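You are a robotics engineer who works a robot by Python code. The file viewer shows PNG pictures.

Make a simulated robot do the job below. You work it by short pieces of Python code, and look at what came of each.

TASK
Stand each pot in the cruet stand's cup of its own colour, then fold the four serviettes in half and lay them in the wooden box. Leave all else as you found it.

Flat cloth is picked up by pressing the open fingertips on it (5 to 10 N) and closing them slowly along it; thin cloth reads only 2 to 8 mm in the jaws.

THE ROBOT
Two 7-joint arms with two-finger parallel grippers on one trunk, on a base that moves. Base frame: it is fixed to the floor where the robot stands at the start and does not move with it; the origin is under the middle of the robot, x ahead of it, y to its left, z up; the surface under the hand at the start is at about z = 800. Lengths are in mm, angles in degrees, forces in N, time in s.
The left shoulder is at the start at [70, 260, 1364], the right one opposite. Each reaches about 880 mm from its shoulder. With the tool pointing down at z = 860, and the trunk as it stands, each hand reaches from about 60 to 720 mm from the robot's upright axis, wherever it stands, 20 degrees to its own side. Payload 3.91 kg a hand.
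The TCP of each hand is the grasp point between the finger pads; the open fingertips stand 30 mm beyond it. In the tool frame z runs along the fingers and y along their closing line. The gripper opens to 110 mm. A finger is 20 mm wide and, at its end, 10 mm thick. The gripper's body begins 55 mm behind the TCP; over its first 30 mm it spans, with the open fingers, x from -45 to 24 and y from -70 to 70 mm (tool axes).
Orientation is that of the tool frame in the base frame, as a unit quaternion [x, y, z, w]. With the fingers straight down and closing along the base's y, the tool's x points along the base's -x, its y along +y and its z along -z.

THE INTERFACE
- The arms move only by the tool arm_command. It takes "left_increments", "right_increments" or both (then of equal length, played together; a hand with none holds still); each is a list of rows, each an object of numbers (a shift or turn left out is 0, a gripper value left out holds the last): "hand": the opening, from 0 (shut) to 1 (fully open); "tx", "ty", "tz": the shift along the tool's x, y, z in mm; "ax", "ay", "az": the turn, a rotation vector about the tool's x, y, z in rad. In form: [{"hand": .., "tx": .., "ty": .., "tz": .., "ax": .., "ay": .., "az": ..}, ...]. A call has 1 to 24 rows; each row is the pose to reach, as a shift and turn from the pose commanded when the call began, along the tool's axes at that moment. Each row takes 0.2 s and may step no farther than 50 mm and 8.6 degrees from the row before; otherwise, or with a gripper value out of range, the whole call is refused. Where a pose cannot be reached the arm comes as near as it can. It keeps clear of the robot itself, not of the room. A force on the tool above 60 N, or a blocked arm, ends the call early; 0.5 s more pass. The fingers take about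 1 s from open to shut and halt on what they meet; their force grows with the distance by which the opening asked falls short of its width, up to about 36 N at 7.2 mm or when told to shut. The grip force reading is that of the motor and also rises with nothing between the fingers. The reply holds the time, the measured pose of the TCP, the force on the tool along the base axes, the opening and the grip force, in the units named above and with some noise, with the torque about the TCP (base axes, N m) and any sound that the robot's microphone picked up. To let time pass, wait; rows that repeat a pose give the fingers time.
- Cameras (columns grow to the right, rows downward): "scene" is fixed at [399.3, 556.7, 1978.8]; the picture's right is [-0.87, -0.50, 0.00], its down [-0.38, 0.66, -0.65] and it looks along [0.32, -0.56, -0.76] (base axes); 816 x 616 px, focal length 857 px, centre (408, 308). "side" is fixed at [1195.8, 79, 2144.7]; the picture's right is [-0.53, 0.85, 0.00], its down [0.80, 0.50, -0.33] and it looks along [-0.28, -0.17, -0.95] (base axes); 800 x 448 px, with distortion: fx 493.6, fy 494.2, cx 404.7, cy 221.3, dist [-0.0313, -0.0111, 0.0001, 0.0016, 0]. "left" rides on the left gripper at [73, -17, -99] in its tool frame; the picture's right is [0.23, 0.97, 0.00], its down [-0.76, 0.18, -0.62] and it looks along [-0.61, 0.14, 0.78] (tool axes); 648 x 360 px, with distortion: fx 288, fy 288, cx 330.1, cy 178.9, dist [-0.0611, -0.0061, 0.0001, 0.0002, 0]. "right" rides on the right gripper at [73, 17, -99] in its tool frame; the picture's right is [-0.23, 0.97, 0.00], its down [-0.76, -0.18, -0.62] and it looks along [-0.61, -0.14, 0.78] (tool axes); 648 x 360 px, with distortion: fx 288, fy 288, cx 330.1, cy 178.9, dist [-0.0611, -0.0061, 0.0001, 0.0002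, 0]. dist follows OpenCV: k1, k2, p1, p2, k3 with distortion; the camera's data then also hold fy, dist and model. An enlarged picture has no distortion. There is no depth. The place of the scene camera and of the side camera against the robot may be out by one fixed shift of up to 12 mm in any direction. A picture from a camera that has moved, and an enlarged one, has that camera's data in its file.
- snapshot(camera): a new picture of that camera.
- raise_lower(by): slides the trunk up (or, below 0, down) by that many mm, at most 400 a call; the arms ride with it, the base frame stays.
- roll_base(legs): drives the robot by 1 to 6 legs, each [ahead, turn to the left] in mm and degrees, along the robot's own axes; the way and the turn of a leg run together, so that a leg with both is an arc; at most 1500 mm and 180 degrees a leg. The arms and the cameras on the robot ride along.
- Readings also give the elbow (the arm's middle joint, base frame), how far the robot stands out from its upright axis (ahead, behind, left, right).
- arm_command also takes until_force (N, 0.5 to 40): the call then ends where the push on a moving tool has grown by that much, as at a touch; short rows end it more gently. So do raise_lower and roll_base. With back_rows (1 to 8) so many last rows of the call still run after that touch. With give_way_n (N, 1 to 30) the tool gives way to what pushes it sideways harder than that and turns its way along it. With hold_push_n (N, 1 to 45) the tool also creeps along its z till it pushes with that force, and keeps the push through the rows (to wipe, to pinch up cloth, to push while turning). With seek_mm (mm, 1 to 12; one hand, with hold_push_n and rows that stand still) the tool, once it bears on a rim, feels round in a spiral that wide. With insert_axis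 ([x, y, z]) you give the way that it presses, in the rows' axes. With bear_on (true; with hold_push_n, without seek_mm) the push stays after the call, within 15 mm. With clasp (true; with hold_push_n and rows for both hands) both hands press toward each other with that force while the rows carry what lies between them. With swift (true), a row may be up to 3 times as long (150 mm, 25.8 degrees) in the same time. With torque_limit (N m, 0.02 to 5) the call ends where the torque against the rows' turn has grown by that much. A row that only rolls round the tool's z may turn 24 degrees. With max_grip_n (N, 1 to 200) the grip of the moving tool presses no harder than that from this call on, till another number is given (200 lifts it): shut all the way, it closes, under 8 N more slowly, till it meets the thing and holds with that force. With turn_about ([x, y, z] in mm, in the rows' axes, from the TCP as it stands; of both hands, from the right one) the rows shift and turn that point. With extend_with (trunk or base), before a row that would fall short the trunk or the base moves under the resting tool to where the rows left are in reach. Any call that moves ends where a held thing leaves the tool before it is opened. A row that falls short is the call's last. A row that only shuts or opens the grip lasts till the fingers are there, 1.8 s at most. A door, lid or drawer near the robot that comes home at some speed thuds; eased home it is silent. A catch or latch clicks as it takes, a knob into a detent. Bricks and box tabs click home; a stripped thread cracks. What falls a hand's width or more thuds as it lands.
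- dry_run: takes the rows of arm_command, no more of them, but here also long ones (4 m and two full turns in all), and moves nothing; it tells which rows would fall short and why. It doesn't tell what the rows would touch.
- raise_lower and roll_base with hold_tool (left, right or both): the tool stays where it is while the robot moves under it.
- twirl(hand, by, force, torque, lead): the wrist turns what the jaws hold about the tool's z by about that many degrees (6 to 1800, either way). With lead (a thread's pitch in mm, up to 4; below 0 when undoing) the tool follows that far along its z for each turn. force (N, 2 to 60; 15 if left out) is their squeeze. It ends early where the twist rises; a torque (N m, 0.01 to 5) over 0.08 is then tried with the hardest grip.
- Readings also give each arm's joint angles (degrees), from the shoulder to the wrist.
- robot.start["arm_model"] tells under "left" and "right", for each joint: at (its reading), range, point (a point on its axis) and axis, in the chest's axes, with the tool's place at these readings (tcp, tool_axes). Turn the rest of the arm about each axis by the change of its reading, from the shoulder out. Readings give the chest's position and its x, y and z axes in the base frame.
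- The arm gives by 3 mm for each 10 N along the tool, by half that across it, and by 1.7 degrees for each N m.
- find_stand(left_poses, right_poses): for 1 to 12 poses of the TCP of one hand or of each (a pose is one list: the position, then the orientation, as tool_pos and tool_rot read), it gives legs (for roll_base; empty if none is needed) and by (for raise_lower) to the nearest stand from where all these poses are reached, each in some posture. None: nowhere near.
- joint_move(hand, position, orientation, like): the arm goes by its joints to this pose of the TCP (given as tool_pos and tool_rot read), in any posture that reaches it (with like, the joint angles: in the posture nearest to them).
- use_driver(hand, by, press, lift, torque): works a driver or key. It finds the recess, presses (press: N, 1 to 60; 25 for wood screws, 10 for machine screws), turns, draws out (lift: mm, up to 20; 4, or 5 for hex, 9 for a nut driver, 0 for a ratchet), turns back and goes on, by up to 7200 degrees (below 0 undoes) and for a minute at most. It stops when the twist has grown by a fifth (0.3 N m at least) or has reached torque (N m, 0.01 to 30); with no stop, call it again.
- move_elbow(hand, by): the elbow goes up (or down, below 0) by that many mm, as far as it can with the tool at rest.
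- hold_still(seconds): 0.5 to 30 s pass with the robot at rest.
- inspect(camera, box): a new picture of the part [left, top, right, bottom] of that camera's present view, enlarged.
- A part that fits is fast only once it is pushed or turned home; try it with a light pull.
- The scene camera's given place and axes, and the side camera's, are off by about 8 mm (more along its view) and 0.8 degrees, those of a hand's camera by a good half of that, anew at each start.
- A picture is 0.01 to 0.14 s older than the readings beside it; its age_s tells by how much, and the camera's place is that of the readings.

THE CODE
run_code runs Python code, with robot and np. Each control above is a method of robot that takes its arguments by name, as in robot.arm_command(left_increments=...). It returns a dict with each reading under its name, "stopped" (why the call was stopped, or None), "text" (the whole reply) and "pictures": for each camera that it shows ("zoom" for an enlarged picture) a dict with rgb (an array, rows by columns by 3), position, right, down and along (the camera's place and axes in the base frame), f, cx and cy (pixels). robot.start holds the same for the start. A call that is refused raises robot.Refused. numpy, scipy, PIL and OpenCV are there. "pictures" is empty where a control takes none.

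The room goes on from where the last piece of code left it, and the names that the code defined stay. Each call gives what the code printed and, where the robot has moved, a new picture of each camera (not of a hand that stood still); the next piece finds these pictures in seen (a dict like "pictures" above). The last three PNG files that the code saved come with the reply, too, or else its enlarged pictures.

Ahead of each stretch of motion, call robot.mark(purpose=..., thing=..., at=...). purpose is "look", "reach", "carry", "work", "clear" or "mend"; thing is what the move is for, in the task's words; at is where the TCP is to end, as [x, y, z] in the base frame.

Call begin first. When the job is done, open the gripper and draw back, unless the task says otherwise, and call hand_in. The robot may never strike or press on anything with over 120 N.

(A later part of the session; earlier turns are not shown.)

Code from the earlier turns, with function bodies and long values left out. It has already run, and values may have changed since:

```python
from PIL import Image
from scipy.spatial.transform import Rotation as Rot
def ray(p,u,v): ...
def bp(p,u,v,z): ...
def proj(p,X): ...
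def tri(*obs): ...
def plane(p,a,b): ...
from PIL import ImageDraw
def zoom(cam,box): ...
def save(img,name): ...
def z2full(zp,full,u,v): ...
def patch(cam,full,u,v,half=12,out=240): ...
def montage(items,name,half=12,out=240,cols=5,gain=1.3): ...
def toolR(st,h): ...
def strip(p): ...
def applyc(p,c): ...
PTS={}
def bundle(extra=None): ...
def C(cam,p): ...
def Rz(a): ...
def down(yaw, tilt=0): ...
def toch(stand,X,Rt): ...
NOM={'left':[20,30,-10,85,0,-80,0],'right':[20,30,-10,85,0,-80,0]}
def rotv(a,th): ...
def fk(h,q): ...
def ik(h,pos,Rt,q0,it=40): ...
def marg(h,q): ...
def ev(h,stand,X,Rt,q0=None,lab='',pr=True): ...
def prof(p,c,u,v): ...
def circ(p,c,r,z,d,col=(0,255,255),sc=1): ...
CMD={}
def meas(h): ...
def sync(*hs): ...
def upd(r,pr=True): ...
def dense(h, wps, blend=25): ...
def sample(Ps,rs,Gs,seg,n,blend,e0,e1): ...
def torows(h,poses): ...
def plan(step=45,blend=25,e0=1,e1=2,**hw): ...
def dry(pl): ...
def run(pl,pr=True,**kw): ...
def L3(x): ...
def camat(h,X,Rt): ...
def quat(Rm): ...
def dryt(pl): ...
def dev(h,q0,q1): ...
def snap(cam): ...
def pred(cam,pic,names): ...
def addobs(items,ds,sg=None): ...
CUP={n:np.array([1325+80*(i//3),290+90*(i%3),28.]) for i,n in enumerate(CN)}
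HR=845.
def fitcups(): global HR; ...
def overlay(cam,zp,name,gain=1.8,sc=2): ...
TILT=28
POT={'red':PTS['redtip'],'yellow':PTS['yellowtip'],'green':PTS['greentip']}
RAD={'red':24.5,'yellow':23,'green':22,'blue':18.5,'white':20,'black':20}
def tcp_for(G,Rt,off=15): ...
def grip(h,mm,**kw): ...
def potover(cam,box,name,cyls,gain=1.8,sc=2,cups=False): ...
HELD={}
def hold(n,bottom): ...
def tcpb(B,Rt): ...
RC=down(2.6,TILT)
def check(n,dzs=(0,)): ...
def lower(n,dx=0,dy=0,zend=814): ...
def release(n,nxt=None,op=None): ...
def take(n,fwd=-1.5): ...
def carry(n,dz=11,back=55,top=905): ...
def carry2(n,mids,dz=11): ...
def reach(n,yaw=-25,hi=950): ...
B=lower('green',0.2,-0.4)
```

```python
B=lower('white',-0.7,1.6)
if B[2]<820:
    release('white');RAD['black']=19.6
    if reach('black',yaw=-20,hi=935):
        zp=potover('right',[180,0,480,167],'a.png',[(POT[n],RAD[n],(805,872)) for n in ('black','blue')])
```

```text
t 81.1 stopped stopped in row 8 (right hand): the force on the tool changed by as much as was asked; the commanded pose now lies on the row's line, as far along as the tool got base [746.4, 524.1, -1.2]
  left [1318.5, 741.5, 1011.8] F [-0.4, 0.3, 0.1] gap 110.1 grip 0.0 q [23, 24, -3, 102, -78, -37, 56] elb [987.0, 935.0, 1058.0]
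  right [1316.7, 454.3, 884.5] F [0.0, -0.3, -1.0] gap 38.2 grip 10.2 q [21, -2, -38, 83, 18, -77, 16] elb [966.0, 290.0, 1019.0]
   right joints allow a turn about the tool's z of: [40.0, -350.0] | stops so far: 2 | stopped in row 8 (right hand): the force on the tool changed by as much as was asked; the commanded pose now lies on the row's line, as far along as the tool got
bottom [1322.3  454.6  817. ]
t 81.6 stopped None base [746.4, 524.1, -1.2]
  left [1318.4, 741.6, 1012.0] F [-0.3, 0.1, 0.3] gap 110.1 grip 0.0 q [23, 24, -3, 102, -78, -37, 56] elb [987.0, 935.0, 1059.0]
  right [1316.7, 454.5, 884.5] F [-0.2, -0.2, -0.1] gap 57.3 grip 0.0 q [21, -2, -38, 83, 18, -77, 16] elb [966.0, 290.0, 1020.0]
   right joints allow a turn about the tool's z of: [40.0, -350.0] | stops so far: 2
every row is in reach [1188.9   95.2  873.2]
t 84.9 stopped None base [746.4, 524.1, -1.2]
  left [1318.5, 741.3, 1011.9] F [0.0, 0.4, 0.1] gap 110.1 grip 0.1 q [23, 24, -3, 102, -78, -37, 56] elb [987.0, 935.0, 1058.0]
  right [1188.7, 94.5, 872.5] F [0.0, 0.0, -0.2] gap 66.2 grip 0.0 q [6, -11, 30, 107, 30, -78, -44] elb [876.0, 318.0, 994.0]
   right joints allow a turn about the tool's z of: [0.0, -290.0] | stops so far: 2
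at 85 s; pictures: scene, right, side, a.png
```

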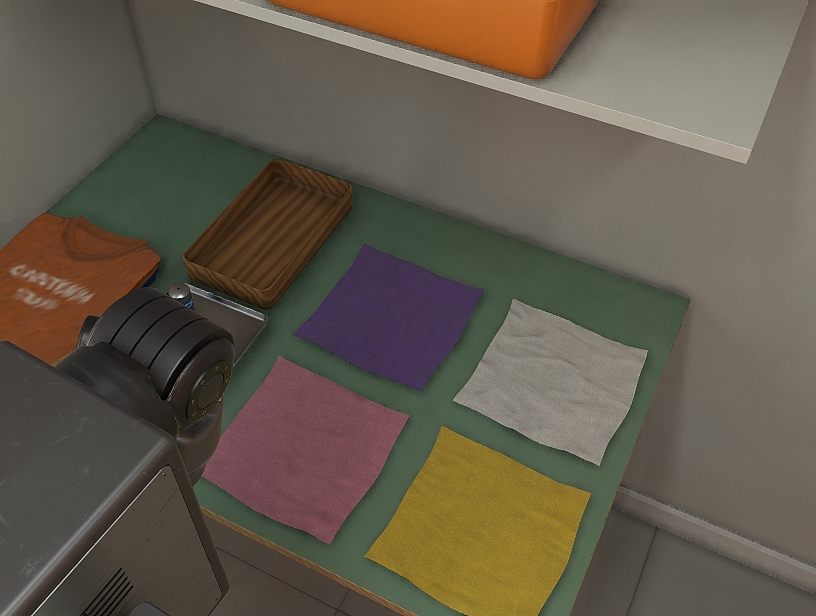

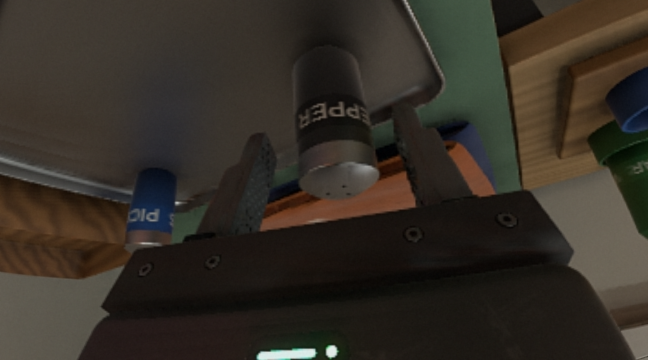

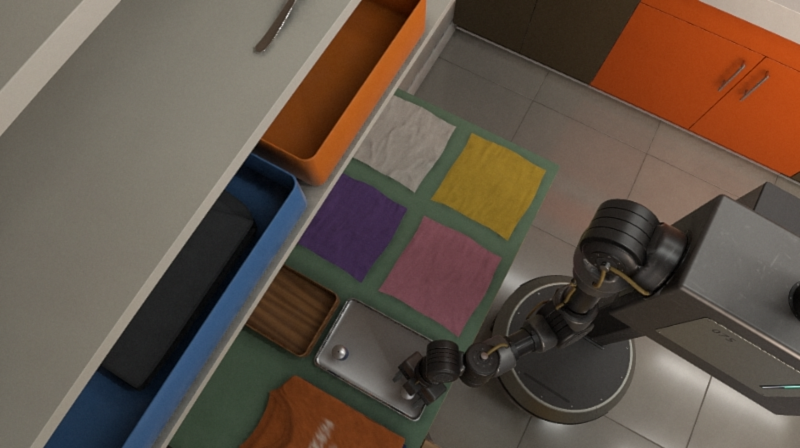

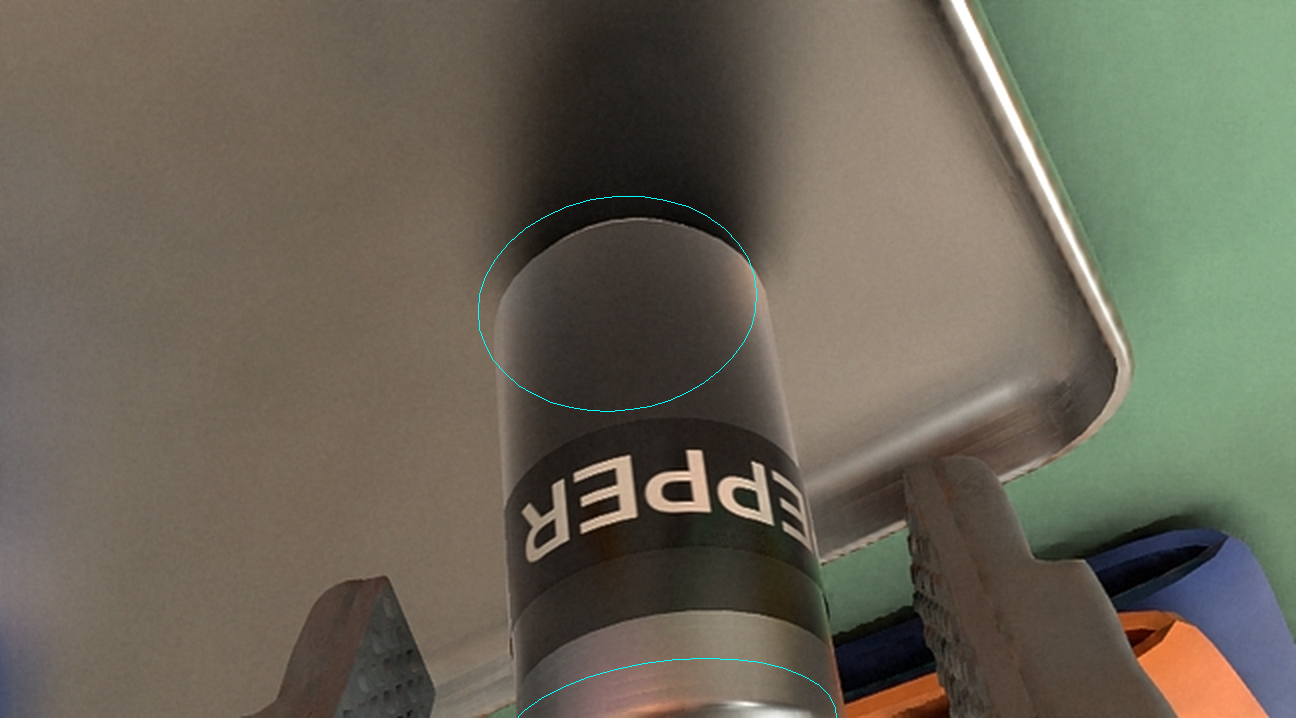

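```python
take('black',fwd=0.6)
CUP['black'][1]+=1.0
if carry2('black',[852,(1240,240,874,-8),(1300,348,872,2.6)]): zz=check('black')
```

```text
t 87.6 stopped None base [746.4, 524.1, -1.2]
  left [1318.4, 741.4, 1012.0] F [-0.2, 0.5, 0.2] gap 110.1 grip 0.1 q [23, 24, -3, 102, -78, -37, 56] elb [987.0, 935.0, 1058.0]
  right [1188.7, 94.9, 873.0] F [-0.1, -0.3, 0.0] gap 38.2 grip 10.7 q [6, -11, 29, 107, 30, -78, -44] elb [875.0, 316.0, 993.0]
   right joints allow a turn about the tool's z of: [0.0, -290.0] | stops so far: 2
every row is in reach
t 90.6 stopped None base [746.4, 524.1, -1.2]
  left [1318.4, 741.5, 1012.0] F [-0.2, 0.3, 0.3] gap 110.1 grip 0.1 q [23, 24, -3, 102, -78, -37, 56] elb [987.0, 935.0, 1058.0]
  right [1317.9, 367.4, 920.3] F [0.0, -0.1, -0.8] gap 38.2 grip 10.4 q [17, -1, -25, 94, 30, -83, -9] elb [947.0, 279.0, 1011.0]
   right joints allow a turn about the tool's z of: [50.0, -340.0] | stops so far: 2
bottom [1325.9  367.7  852.3] cup [1326.2  367.    25.1]
at 91 s; pictures: scene, right, side, a.png, b.png
```

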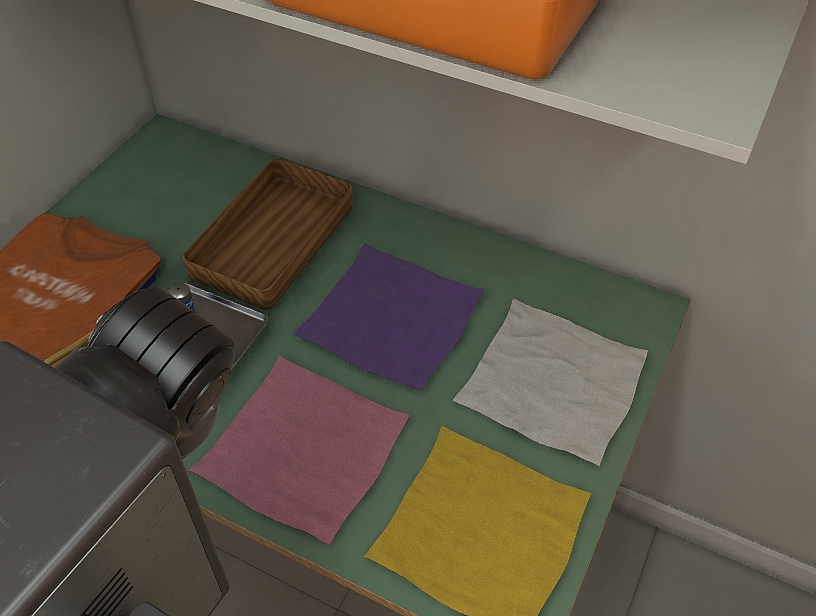

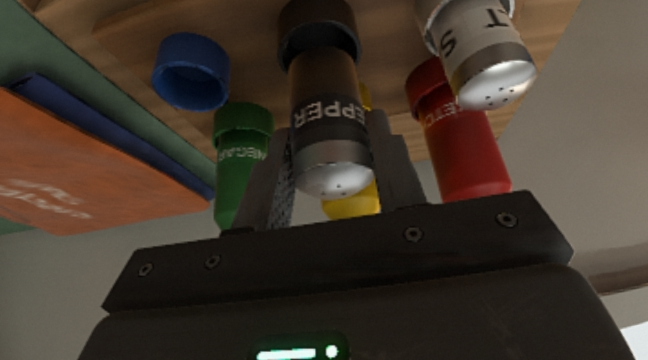

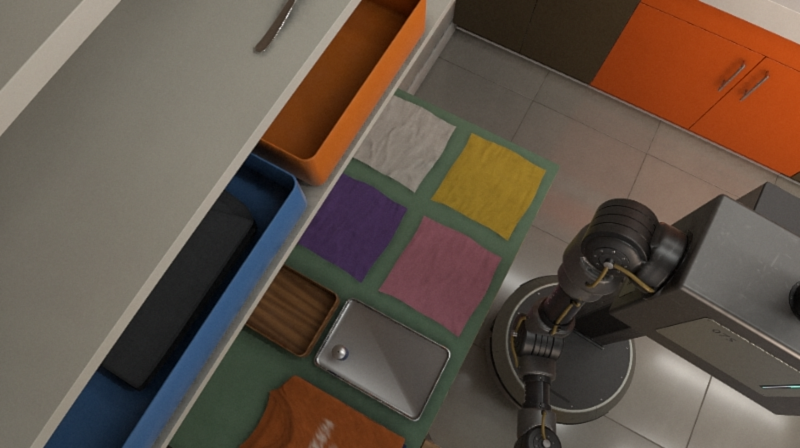

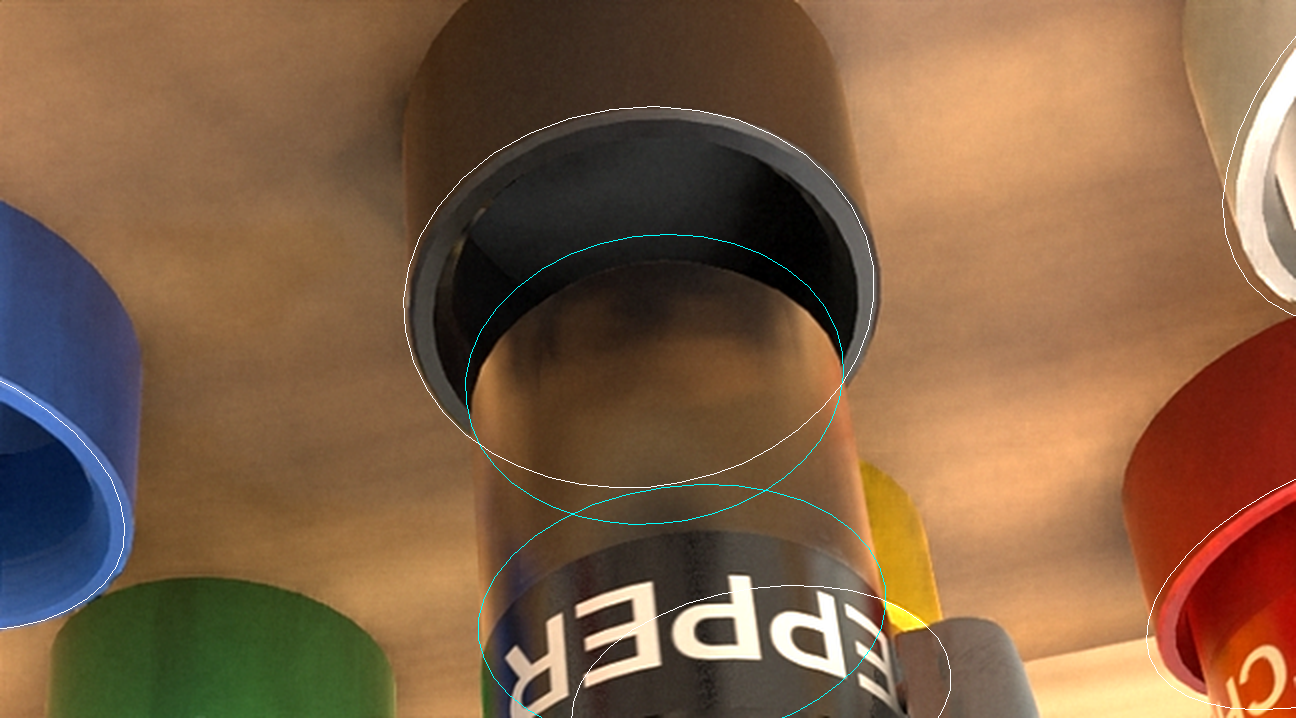

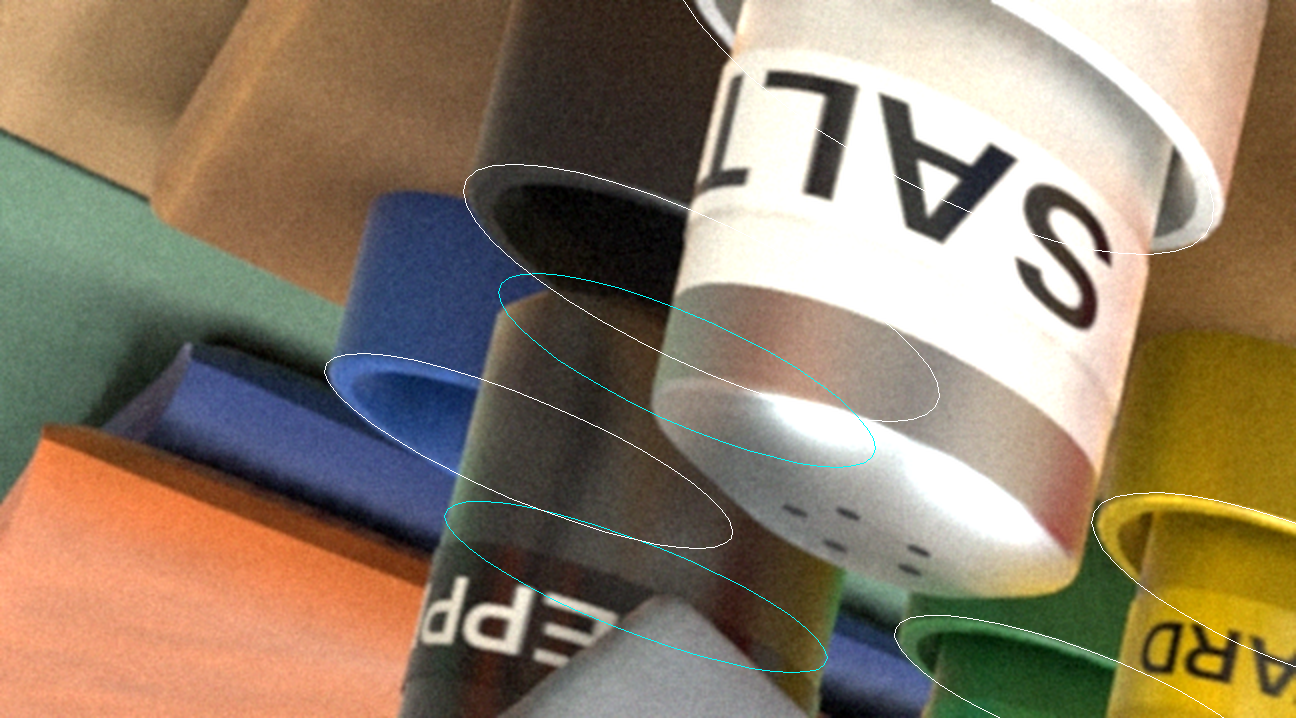

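```python
B=lower('black',0,-0.3)
if B[2]<820:
    release('black');RAD['blue']=18
    if reach('blue',yaw=-28,hi=935):
        zp=potover('right',[180,0,480,167],'a.png',[(POT[n],RAD[n],(805,868)) for n in ('blue',)])
```

```text
t 92.9 stopped stopped in row 8 (right hand): the force on the tool changed by as much as was asked; the commanded pose now lies on the row's line, as far along as the tool got base [746.4, 524.1, -1.2]
  left [1318.5, 741.6, 1011.8] F [0.0, 0.3, 0.0] gap 110.1 grip 0.0 q [23, 25, -3, 102, -78, -37, 56] elb [987.0, 935.0, 1058.0]
  right [1318.6, 366.9, 884.5] F [0.4, 0.1, 0.5] gap 38.2 grip 11.0 q [15, -5, -20, 89, 29, -75, -14] elb [934.0, 302.0, 1007.0]
   right joints allow a turn about the tool's z of: [20.0, -340.0] | stops so far: 2 | stopped in row 8 (right hand): the force on the tool changed by as much as was asked; the commanded pose now lies on the row's line, as far along as the tool got
bottom [1326.6  367.2  816.5]
t 93.7 stopped None base [746.4, 524.1, -1.2]
  left [1318.4, 741.5, 1012.0] F [-0.2, 0.0, 0.0] gap 110.1 grip 0.1 q [23, 25, -3, 102, -78, -37, 56] elb [987.0, 935.0, 1058.0]
  right [1318.5, 366.9, 884.3] F [-0.1, -0.1, 0.0] gap 57.3 grip 0.0 q [15, -5, -20, 89, 29, -75, -14] elb [934.0, 302.0, 1007.0]
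   right joints allow a turn about the tool's z of: [20.0, -340.0] | stops so far: 2
every row is in reach [1203.1  -99.   867.4]
t 97.3 stopped None base [746.4, 524.1, -1.2]
  left [1318.3, 741.2, 1012.1] F [0.0, 0.2, 0.1] gap 110.1 grip 0.1 q [23, 25, -3, 102, -78, -37, 56] elb [988.0, 935.0, 1058.0]
  right [1202.8, -100.5, 867.3] F [-0.1, -0.1, -0.1] gap 63.4 grip 0.0 q [28, 2, 60, 82, 24, -73, -60] elb [995.0, 219.0, 1035.0]
   right joints allow a turn about the tool's z of: [340.0, -270.0] | stops so far: 2
at 97 s; pictures: scene, right, side, a.png
```

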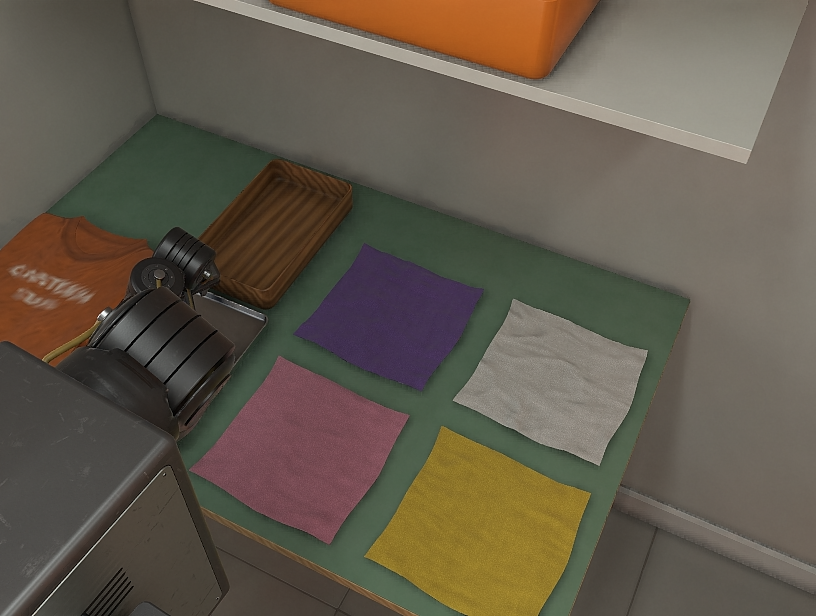

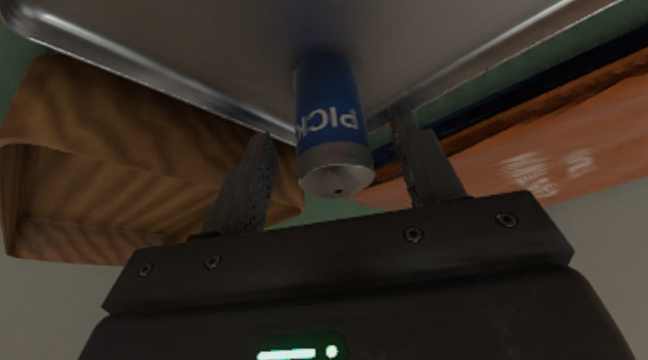

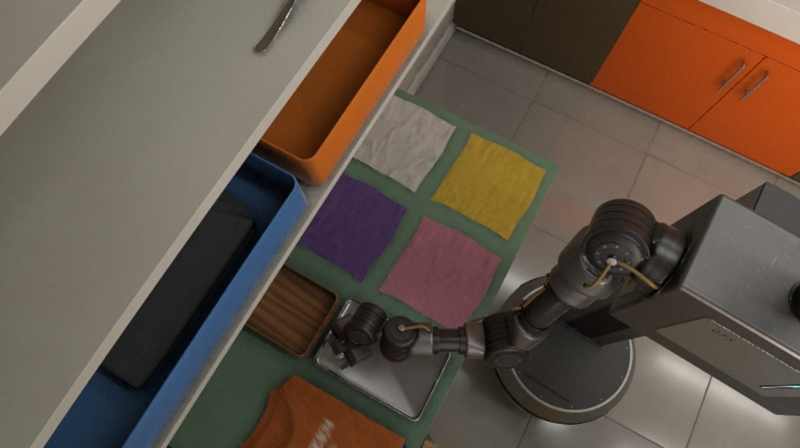

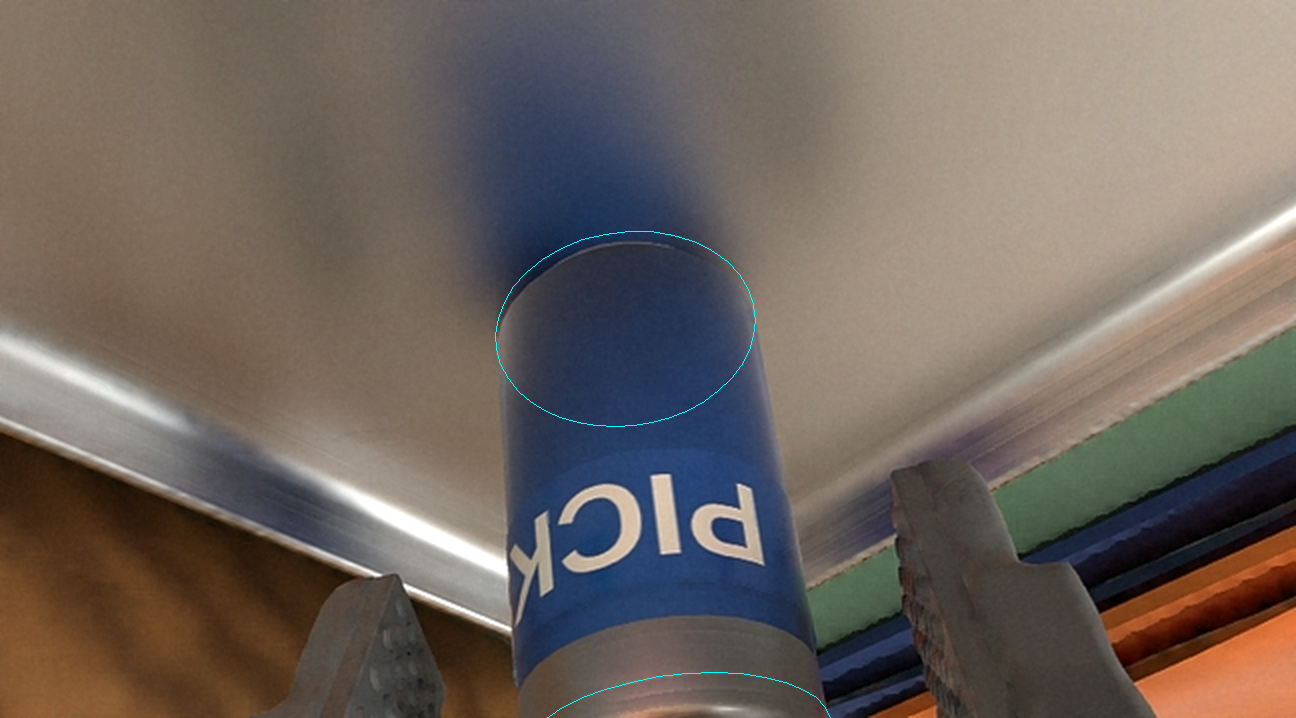

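```python
take('blue',fwd=-1.2)
CUP['blue'][1]+=0.6
if carry2('blue',[852,(1250,80,874,-14),(1312,245,872,2.6)]): zz=check('blue')
```

```text
t 99.7 stopped None base [746.4, 524.1, -1.2]
  left [1318.4, 741.3, 1012.0] F [-0.1, 0.3, 0.1] gap 110.1 grip 0.1 q [23, 25, -3, 102, -78, -37, 56] elb [988.0, 935.0, 1058.0]
  right [1203.7, -99.7, 867.0] F [0.0, -0.2, -0.1] gap 35.5 grip 8.0 q [28, 2, 60, 82, 24, -73, -60] elb [995.0, 219.0, 1035.0]
   right joints allow a turn about the tool's z of: [340.0, -270.0] | stops so far: 2
every row is in reach
t 102.9 stopped None base [746.4, 524.1, -1.2]
  left [1318.3, 741.5, 1011.9] F [-0.2, 0.4, 0.2] gap 110.1 grip 0.1 q [23, 24, -3, 102, -78, -37, 56] elb [987.0, 935.0, 1058.0]
  right [1324.8, 279.8, 914.6] F [-0.2, 0.0, -0.4] gap 35.5 grip 7.9 q [17, -7, -4, 93, 38, -81, -38] elb [947.0, 306.0, 1013.0]
   right joints allow a turn about the tool's z of: [20.0, -320.0] | stops so far: 2
bottom [1329.7  279.8  852.6] cup [1330.4  279.9   24. ]
at 103 s; pictures: scene, right, side, a.png, b.png
```

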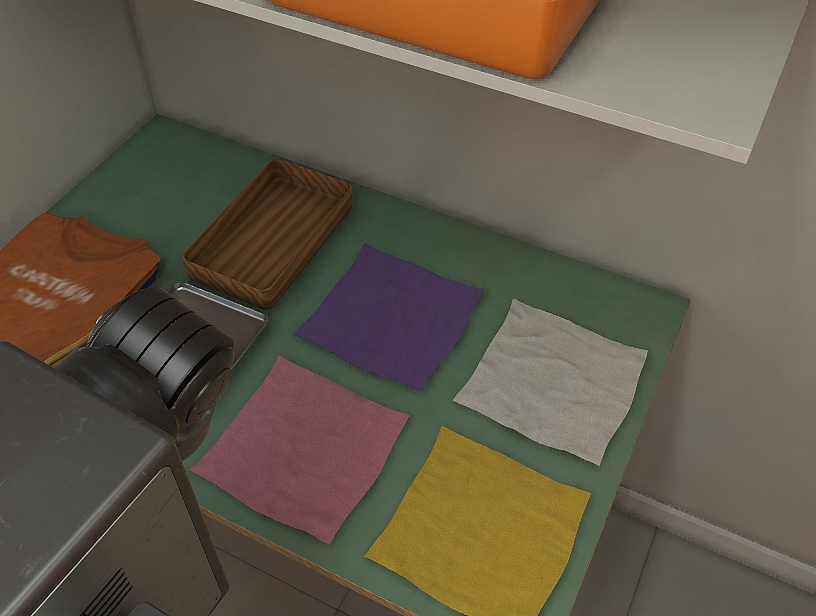

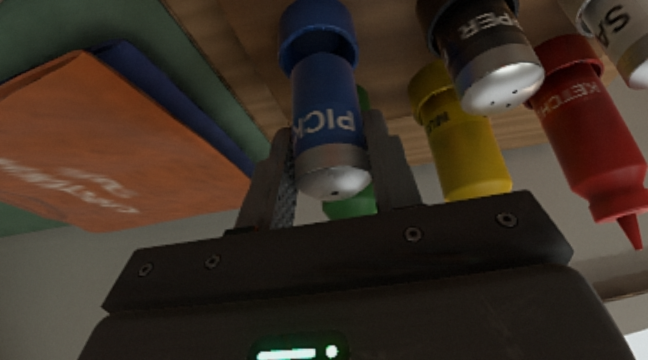

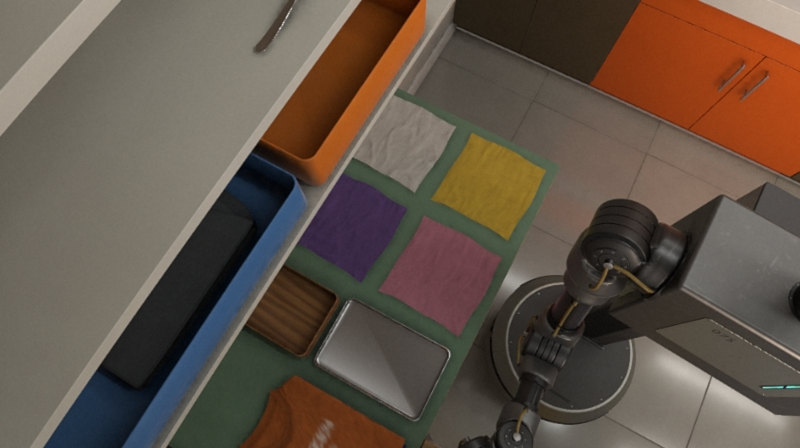

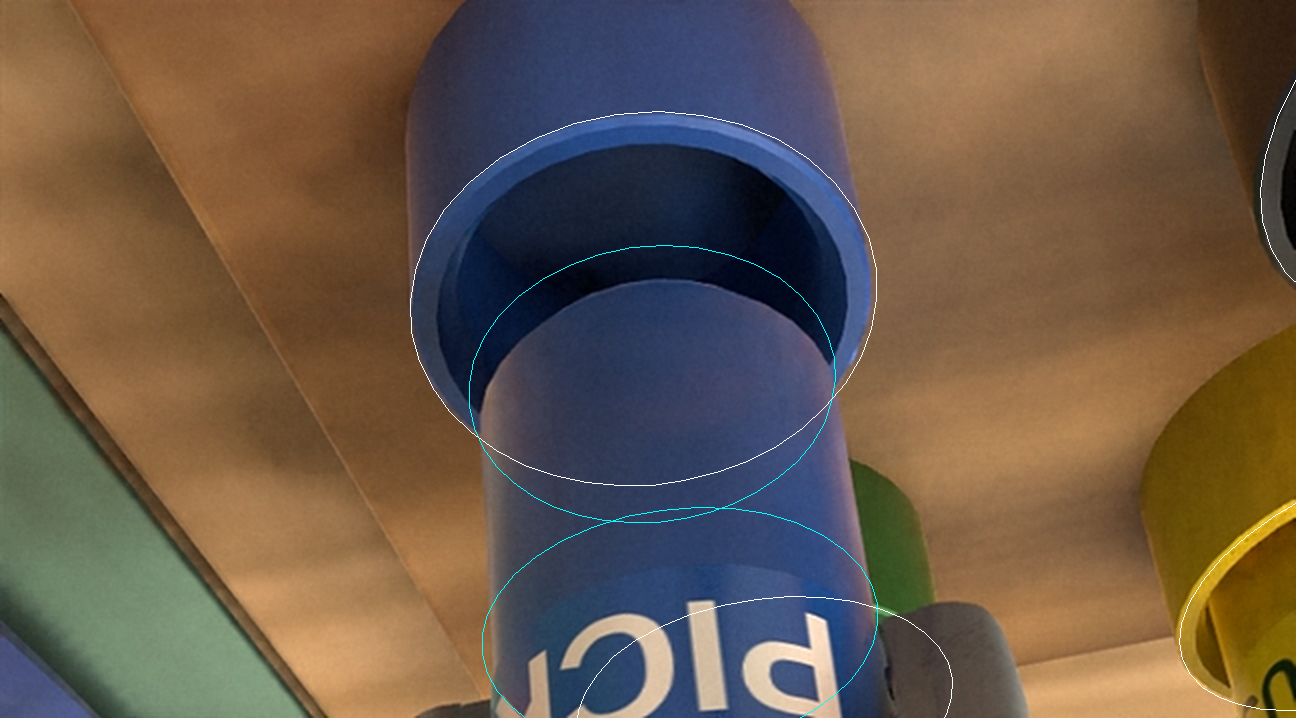

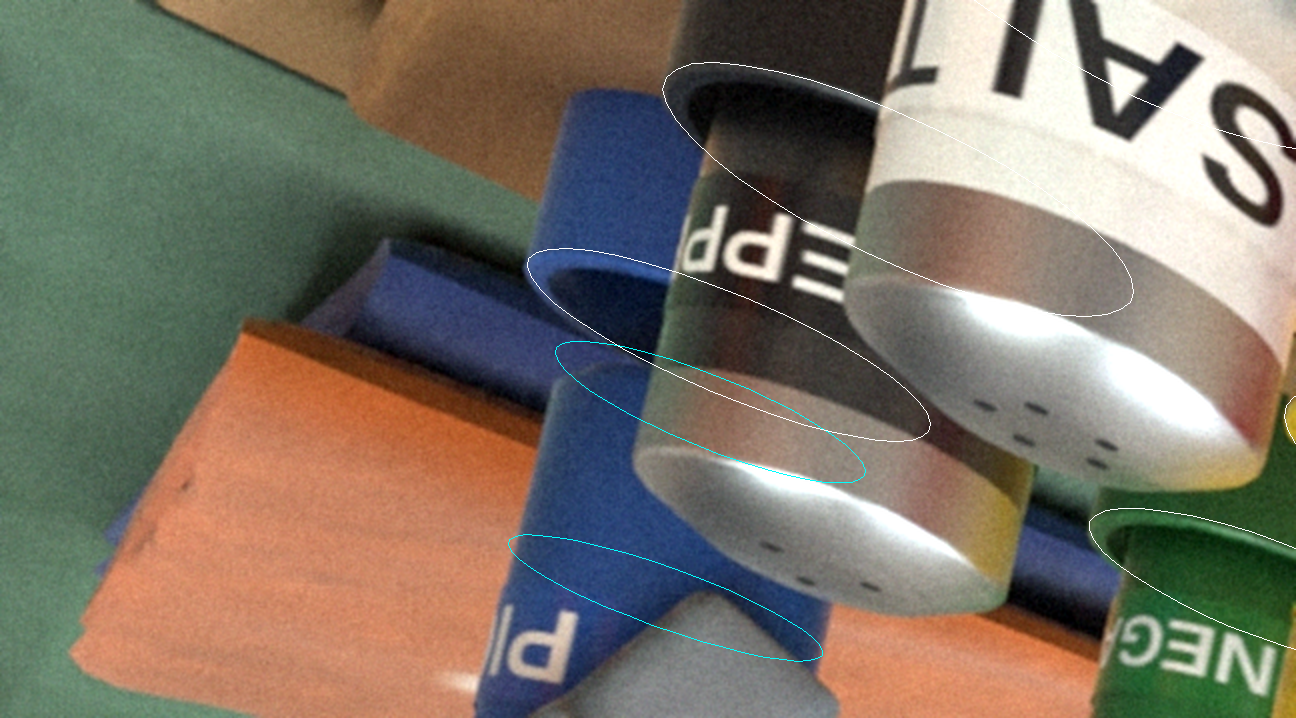

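```python
B=lower('blue',-0.3,-0.7)
if B[2]<820: release('blue')
```

```text
t 105.3 stopped stopped in row 8 (right hand): the force on the tool changed by as much as was asked; the commanded pose now lies on the row's line, as far along as the tool got base [746.4, 524.1, -1.2]
  left [1318.2, 741.5, 1011.9] F [-0.2, 0.5, 0.1] gap 110.1 grip 0.1 q [23, 24, -3, 102, -78, -37, 56] elb [987.0, 935.0, 1058.0]
  right [1325.3, 278.2, 878.7] F [-0.2, -0.4, 0.5] gap 35.5 grip 7.7 q [15, -9, 2, 89, 25, -74, -32] elb [936.0, 318.0, 1010.0]
   right joints allow a turn about the tool's z of: [0.0, -320.0] | stops so far: 2 | stopped in row 8 (right hand): the force on the tool changed by as much as was asked; the commanded pose now lies on the row's line, as far along as the tool got
bottom [1330.3  278.3  816.7]
t 105.8 stopped None base [746.4, 524.1, -1.2]
  left [1318.4, 741.5, 1012.0] F [-0.1, 0.4, 0.0] gap 110.1 grip 0.1 q [23, 24, -3, 102, -78, -37, 56] elb [987.0, 935.0, 1058.0]
  right [1325.4, 278.2, 878.5] F [-0.3, -0.2, 0.2] gap 54.6 grip 0.0 q [15, -9, 2, 89, 25, -74, -32] elb [936.0, 318.0, 1010.0]
   right joints allow a turn about the tool's z of: [0.0, -320.0] | stops so far: 2
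at 106 s; pictures: scene, right, side
```

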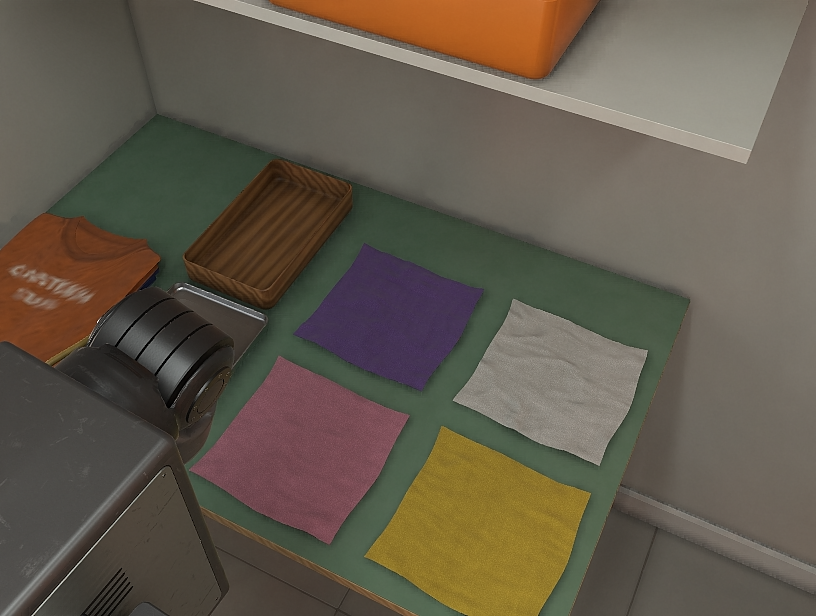

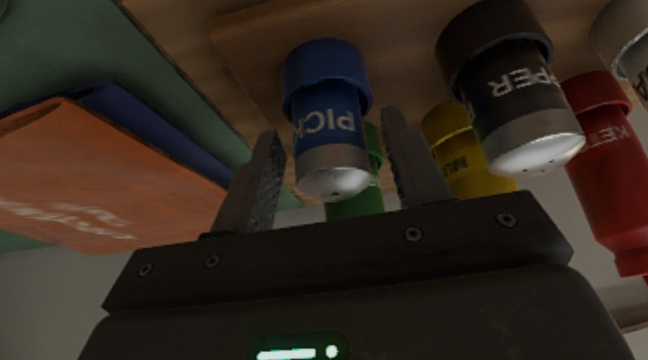

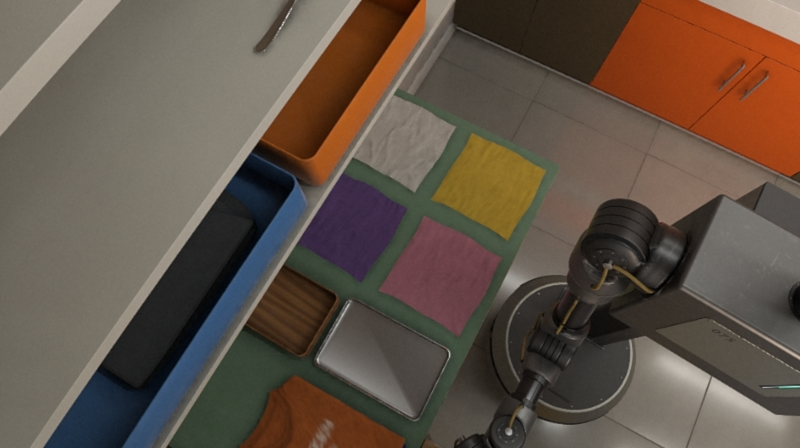

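```python
zbx=C('scene',zoom('scene',[170,140,370,320]));zbd=C('side',zoom('side',[230,250,370,370]))
def boxdraw(zp,d,cx,cy,ang,w,l,z,col,sc=1):
    pts=[np.r_[[cx,cy],z]+Rz(ang)@[a*w/2,b*l/2,0] for a,b in((1,1),(1,-1),(-1,-1),(-1,1),(1,1))]
    d.line([tuple(proj(zp,p)*sc) for p in pts],fill=col)
E={n:bp(zbx,*uv,851) for n,uv in dict(L1=(125,382),L2=(400,84),F1=(455,69),F2=(668,144),R1=(685,170),R2=(418,503),N1=(375,517),N2=(125,421)).items()}
ang=np.degrees(np.mean([np.arctan2(-(E['L1']-E['L2'])[0],(E['L1']-E['L2'])[1]),np.arctan2(-(E['R2']-E['R1'])[0],(E['R2']-E['R1'])[1])]))
Q={n:Rz(-ang)@v for n,v in E.items()};m=lambda a,i:(Q[a+'1'][i]+Q[a+'2'][i])/2
BOXC=Rz(ang)@[(m('L',0)+m('R',0))/2,(m('F',1)+m('N',1))/2,0];BW=m('L',0)-m('R',0);BL=m('N',1)-m('F',1);BANG=ang
print(BOXC,BANG,BW,BL)
for zp,nm in((zbx,'a.png'),(zbd,'b.png')):
    im=Image.fromarray(np.clip(zp['rgb']*1.6,0,255).astype(np.uint8));d=ImageDraw.Draw(im)
    boxdraw(zp,d,*BOXC[:2],BANG,BW,BL,851,(0,255,255));boxdraw(zp,d,*BOXC[:2],BANG,BW-10,BL-10,807,(255,0,255));im.save(nm)
SERV={}
for n,k in(('pink','pink'),('purple','purple'),('white','white'),('yellow','yel')):
    cs=np.array([PTS[k+str(i)] for i in(1,2,3,4)]);c=cs.mean(0);xs=cs[np.argsort(cs[:,0])];v=xs[2:].mean(0)-xs[:2].mean(0)
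    SERV[n]=(c,np.degrees(np.arctan2(v[1],v[0])));print(n,c,SERV[n][1],np.linalg.norm(v))
def pair(c,phi,z,half=100,tilt=8,roll=0):
    # c: middle of the fingertips; phi: direction from right hand to left; roll>0: tips point to the right of phi
    u=Rz(phi)[:,0];Rt=Rot.from_rotvec(u*np.radians(-roll)).as_matrix()@down(phi+180,tilt)
    c=np.r_[c[0],c[1],z];return {'left':(c+u*half-Rt[:,2]*30,Rt),'right':(c-u*half-Rt[:,2]*30,Rt)}
print(pair((0,0),90,0,roll=20)['left'][1][:,2])
def score(stand,prs,pr=False):
    out=[]
    for P_ in prs:
        for h in('left','right'): out.append(ev(h,stand,*P_[h],pr=pr)[1])
    return min(out)
ex=Rz(BANG)[:,0]
boxp=lambda tl:[pair(BOXC+ex*72,90+BANG,972,tilt=tl,roll=22),pair(BOXC+ex*72,90+BANG,920,tilt=tl,roll=22),pair(BOXC-ex*42,90+BANG,815,tilt=tl,roll=8)]
for zc in(1364,1310):
  for xy in((930,250),(950,280),(930,310)):
    print(zc,xy,[(th,int(score((*xy,th,zc),boxp(8)))) for th in(-40,-48,-56,-64)])
```

```text
[1187.1 -335.9    0. ] 3.0901353260929194 183.17861999918932 314.6819352351304
pink [888.4   9.9 804.2] 1.2046379218623262 252.3301294147936
purple [ 903.  -289.8  804.6] 1.2804329786356898 251.04089967497896
white [ 598.4 -303.4  805.1] 1.1344481894700416 250.74445826848714
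yellow [583.4  -4.2 804.2] 1.140207909722997 252.51220914502235
[ 0.3 -0.1 -0.9]
1364 (930, 250) [(-40, -179), (-48, -60), (-56, 4), (-64, -14)]
1364 (950, 280) [(-40, -287), (-48, -163), (-56, -25), (-64, -22)]
1364 (930, 310) [(-40, -318), (-48, -213), (-56, -108), (-64, -50)]
1310 (930, 250) [(-40, -142), (-48, -39), (-56, -7), (-64, -33)]
1310 (950, 280) [(-40, -221), (-48, -117), (-56, -4), (-64, -17)]
1310 (930, 310) [(-40, -291), (-48, -175), (-56, -40), (-64, -35)]
at 106 s; pictures: a.png, b.png
```

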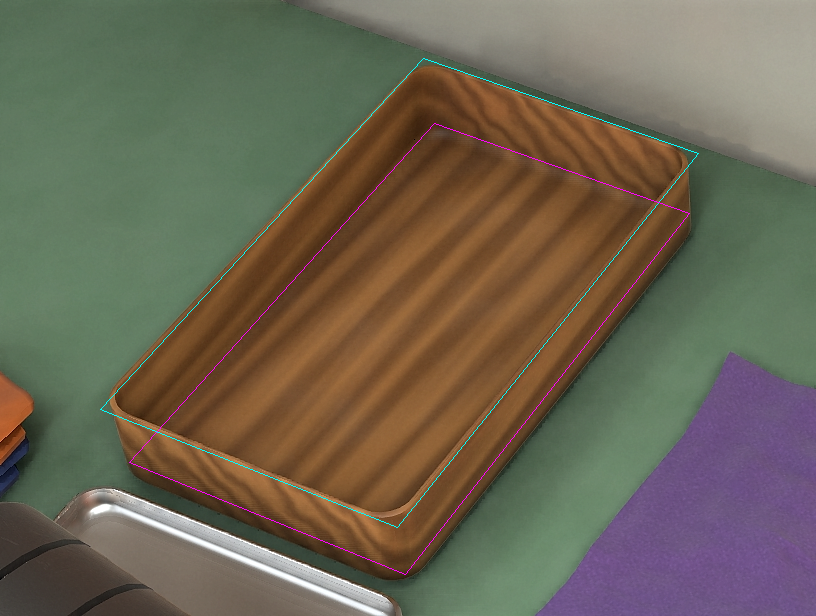

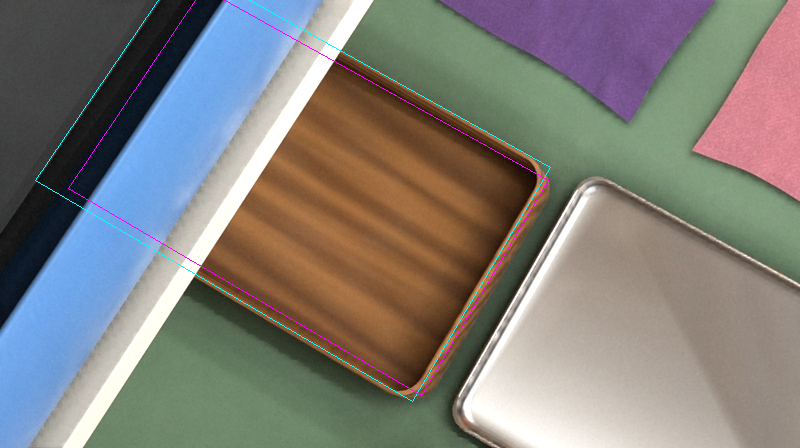

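```python
SEEDS={'left':[[20,30,-10,85,0,-80,0],[50,10,-60,60,-50,-60,30],[75,20,-90,70,-75,-10,100]],'right':[[20,30,-10,85,0,-80,0],[50,10,-60,60,50,-60,-30],[50,10,-60,60,-50,-60,60],[75,20,-90,70,-75,-10,120]]}
def best(h,stand,X,Rt):
    rs=[ev(h,stand,X,Rt,q0=q0,pr=False) for q0 in SEEDS[h]];return max(rs,key=lambda r:r[1]),[int(r[1]) for r in rs]
for stand in((930,250,-56,1340),(950,250,-62,1300),(950,220,-60,1340),(960,280,-62,1280)):
    print(stand)
    for P_ in boxp(8):
        for h in('left','right'):
            (q,m_,el),al=best(h,stand,*P_[h]);print('  ',h,P_[h][0].round(),al,q.round(),el.round())
```

```text
(930, 250, -56, 1340)
   left [1242. -229. 1000.] [2, 1, 5] [  94.  -17. -123.   68.  -73.   -3.  144.] [1269.  -32. 1351.]
   right [1253. -428. 1000.] [9, 6, 22, 22] [ 79.   5. -82.  31. -62.  -6. 144.] [ 963. -263. 1273.]
   left [1242. -229.  948.] [9, 8, 5] [  39.   -9.  -50.   75.    3. -105.   11.] [1256.   87. 1064.]
   right [1253. -428.  948.] [10, 7, 21, 19] [ 59.  -1. -14.  31. -46. -59.  89.] [ 955. -226. 1170.]
   left [1135. -234.  844.] [4, 5, 1] [ 39. -18. -45.  50. -45. -81.  59.] [1207.   63. 1079.]
   right [1146. -434.  844.] [17, 14, 28, 17] [ 51.   5. -20.  32. -43. -61.  84.] [ 909. -223. 1123.]
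(950, 250, -62, 1300)
   left [1242. -229. 1000.] [-37, -38, 10] [ 103.  -12. -124.   81.  -72.    2.  156.] [1288.  -56. 1363.]
   right [1253. -428. 1000.] [5, 3, 16, 18] [ 86.  -4. -95.  25. -61.   8. 148.] [ 980. -237. 1268.]
   left [1242. -229.  948.] [-2, -4, 10] [  95.  -13. -124.   76.  -73.   -4.  153.] [1289.  -61. 1313.]
   right [1253. -428.  948.] [6, 4, 16, 16] [ 63.  -7. -12.  28. -47. -62.  86.] [ 960. -218. 1156.]
   left [1135. -234.  844.] [8, 6, 7] [ 29. -14. -45.  72.   4. -98.  17.] [1202.   85.  995.]
   right [1146. -434.  844.] [14, 11, 23, 19] [ 54.   1. -20.  32. -47. -66.  84.] [ 911. -216. 1102.]
(950, 220, -60, 1340)
   left [1242. -229. 1000.] [-22, -23, 10] [  97.  -13. -124.   84.  -73.   -4.  158.] [1299.  -78. 1370.]
   right [1253. -428. 1000.] [5, 3, 18, 20] [ 77.   5. -78.  43. -64. -13. 148.] [ 944. -293. 1260.]
   left [1242. -229.  948.] [3, 2, 10] [  89.  -13. -124.   77.  -73.  -10.  154.] [1299.  -79. 1318.]
   right [1253. -428.  948.] [7, 4, 19, 25] [ 73.   2. -79.  35. -58. -11. 142.] [ 955. -278. 1233.]
   left [1135. -234.  844.] [10, 9, 8] [ 25. -13. -48.  71.   1. -93.  20.] [1205.   86. 1020.]
   right [1146. -434.  844.] [15, 11, 26, 25] [ 47.   3. -22.  40. -49. -65.  91.] [ 900. -232. 1103.]
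(960, 280, -62, 1280)
   left [1242. -229. 1000.] [-30, -31, 6] [ 104.  -16. -125.   72.  -73.    7.  150.] [1273.  -30. 1347.]
   right [1253. -428. 1000.] [7, 5, 16, 12] [ 70.  -6.  -3.  26. -48. -70.  82.] [ 971. -204. 1178.]
   left [1242. -229.  948.] [0, 0, 6] [  96.  -16. -124.   67.  -74.    1.  148.] [1274.  -35. 1298.]
   right [1253. -428.  948.] [8, 6, 15, 5] [ 65.  -7.  -3.  25. -37. -67.  71.] [ 972. -194. 1152.]
   left [1135. -234.  844.] [4, 3, 2] [ 34. -18. -43.  65.   2. -97.  18.] [1200.   86.  999.]
   right [1146. -434.  844.] [15, 12, 23, 13] [ 58.   1. -15.  27. -42. -67.  75.] [ 923. -198. 1102.]
at 106 s; pictures: none, as the robot has not moved
```

```python
import itertools,time
def one(h,c,phi,z,half,tilt,roll): return pair(c,phi,z,half,tilt,roll)[h]
ey=Rz(BANG)[:,1];BC=BOXC+ey*8
def boxscore(stand,pr=False):
    out=[]
    for h in('left','right'):
        q=NOM[h]
        for off,z,tl,rl in((20,965,22,15),(70,935,20,18),(-42,815,12,6)):
            q,m_,el=ev(h,stand,*one(h,BC+ex*off,90+BANG,z,95,tl,rl),q0=q,pr=pr);out.append(m_)
    return min(out[:3]),min(out[3:])
t0=time.time();res=[]
for zc in(1364,1320):
  for xy in((910,250),(945,250),(955,290),(930,320),(960,340)):
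    print(zc,xy,[(th,)+tuple(int(v) for v in boxscore((*xy,th,zc))) for th in(-54,-60,-66,-72)])
print(time.time()-t0)
```

```text
1364 (910, 250) [(-54, 6, 14), (-60, 11, 10), (-66, 11, -18), (-72, 8, -61)]
1364 (945, 250) [(-54, 4, 15), (-60, 9, 12), (-66, 10, 8), (-72, 7, -37)]
1364 (955, 290) [(-54, -34, 16), (-60, 4, 13), (-66, 9, -19), (-72, 10, -42)]
1364 (930, 320) [(-54, -114, -6), (-60, 2, -29), (-66, 8, -49), (-72, 14, -74)]
1364 (960, 340) [(-54, -196, -5), (-60, -98, -27), (-66, 4, -50), (-72, 10, -73)]
1320 (910, 250) [(-54, 6, 13), (-60, 7, 10), (-66, 4, 5), (-72, 1, -65)]
1320 (945, 250) [(-54, 4, 15), (-60, 6, 11), (-66, 3, 8), (-72, 0, -3)]
1320 (955, 290) [(-54, -13, 16), (-60, 4, 12), (-66, 7, 8), (-72, 4, -25)]
1320 (930, 320) [(-54, -52, 16), (-60, 3, -12), (-66, 8, -34), (-72, 8, -56)]
1320 (960, 340) [(-54, -144, 17), (-60, -27, -10), (-66, 5, -33), (-72, 9, -56)]
1.4748141765594482
at 106 s; pictures: none, as the robot has not moved
```

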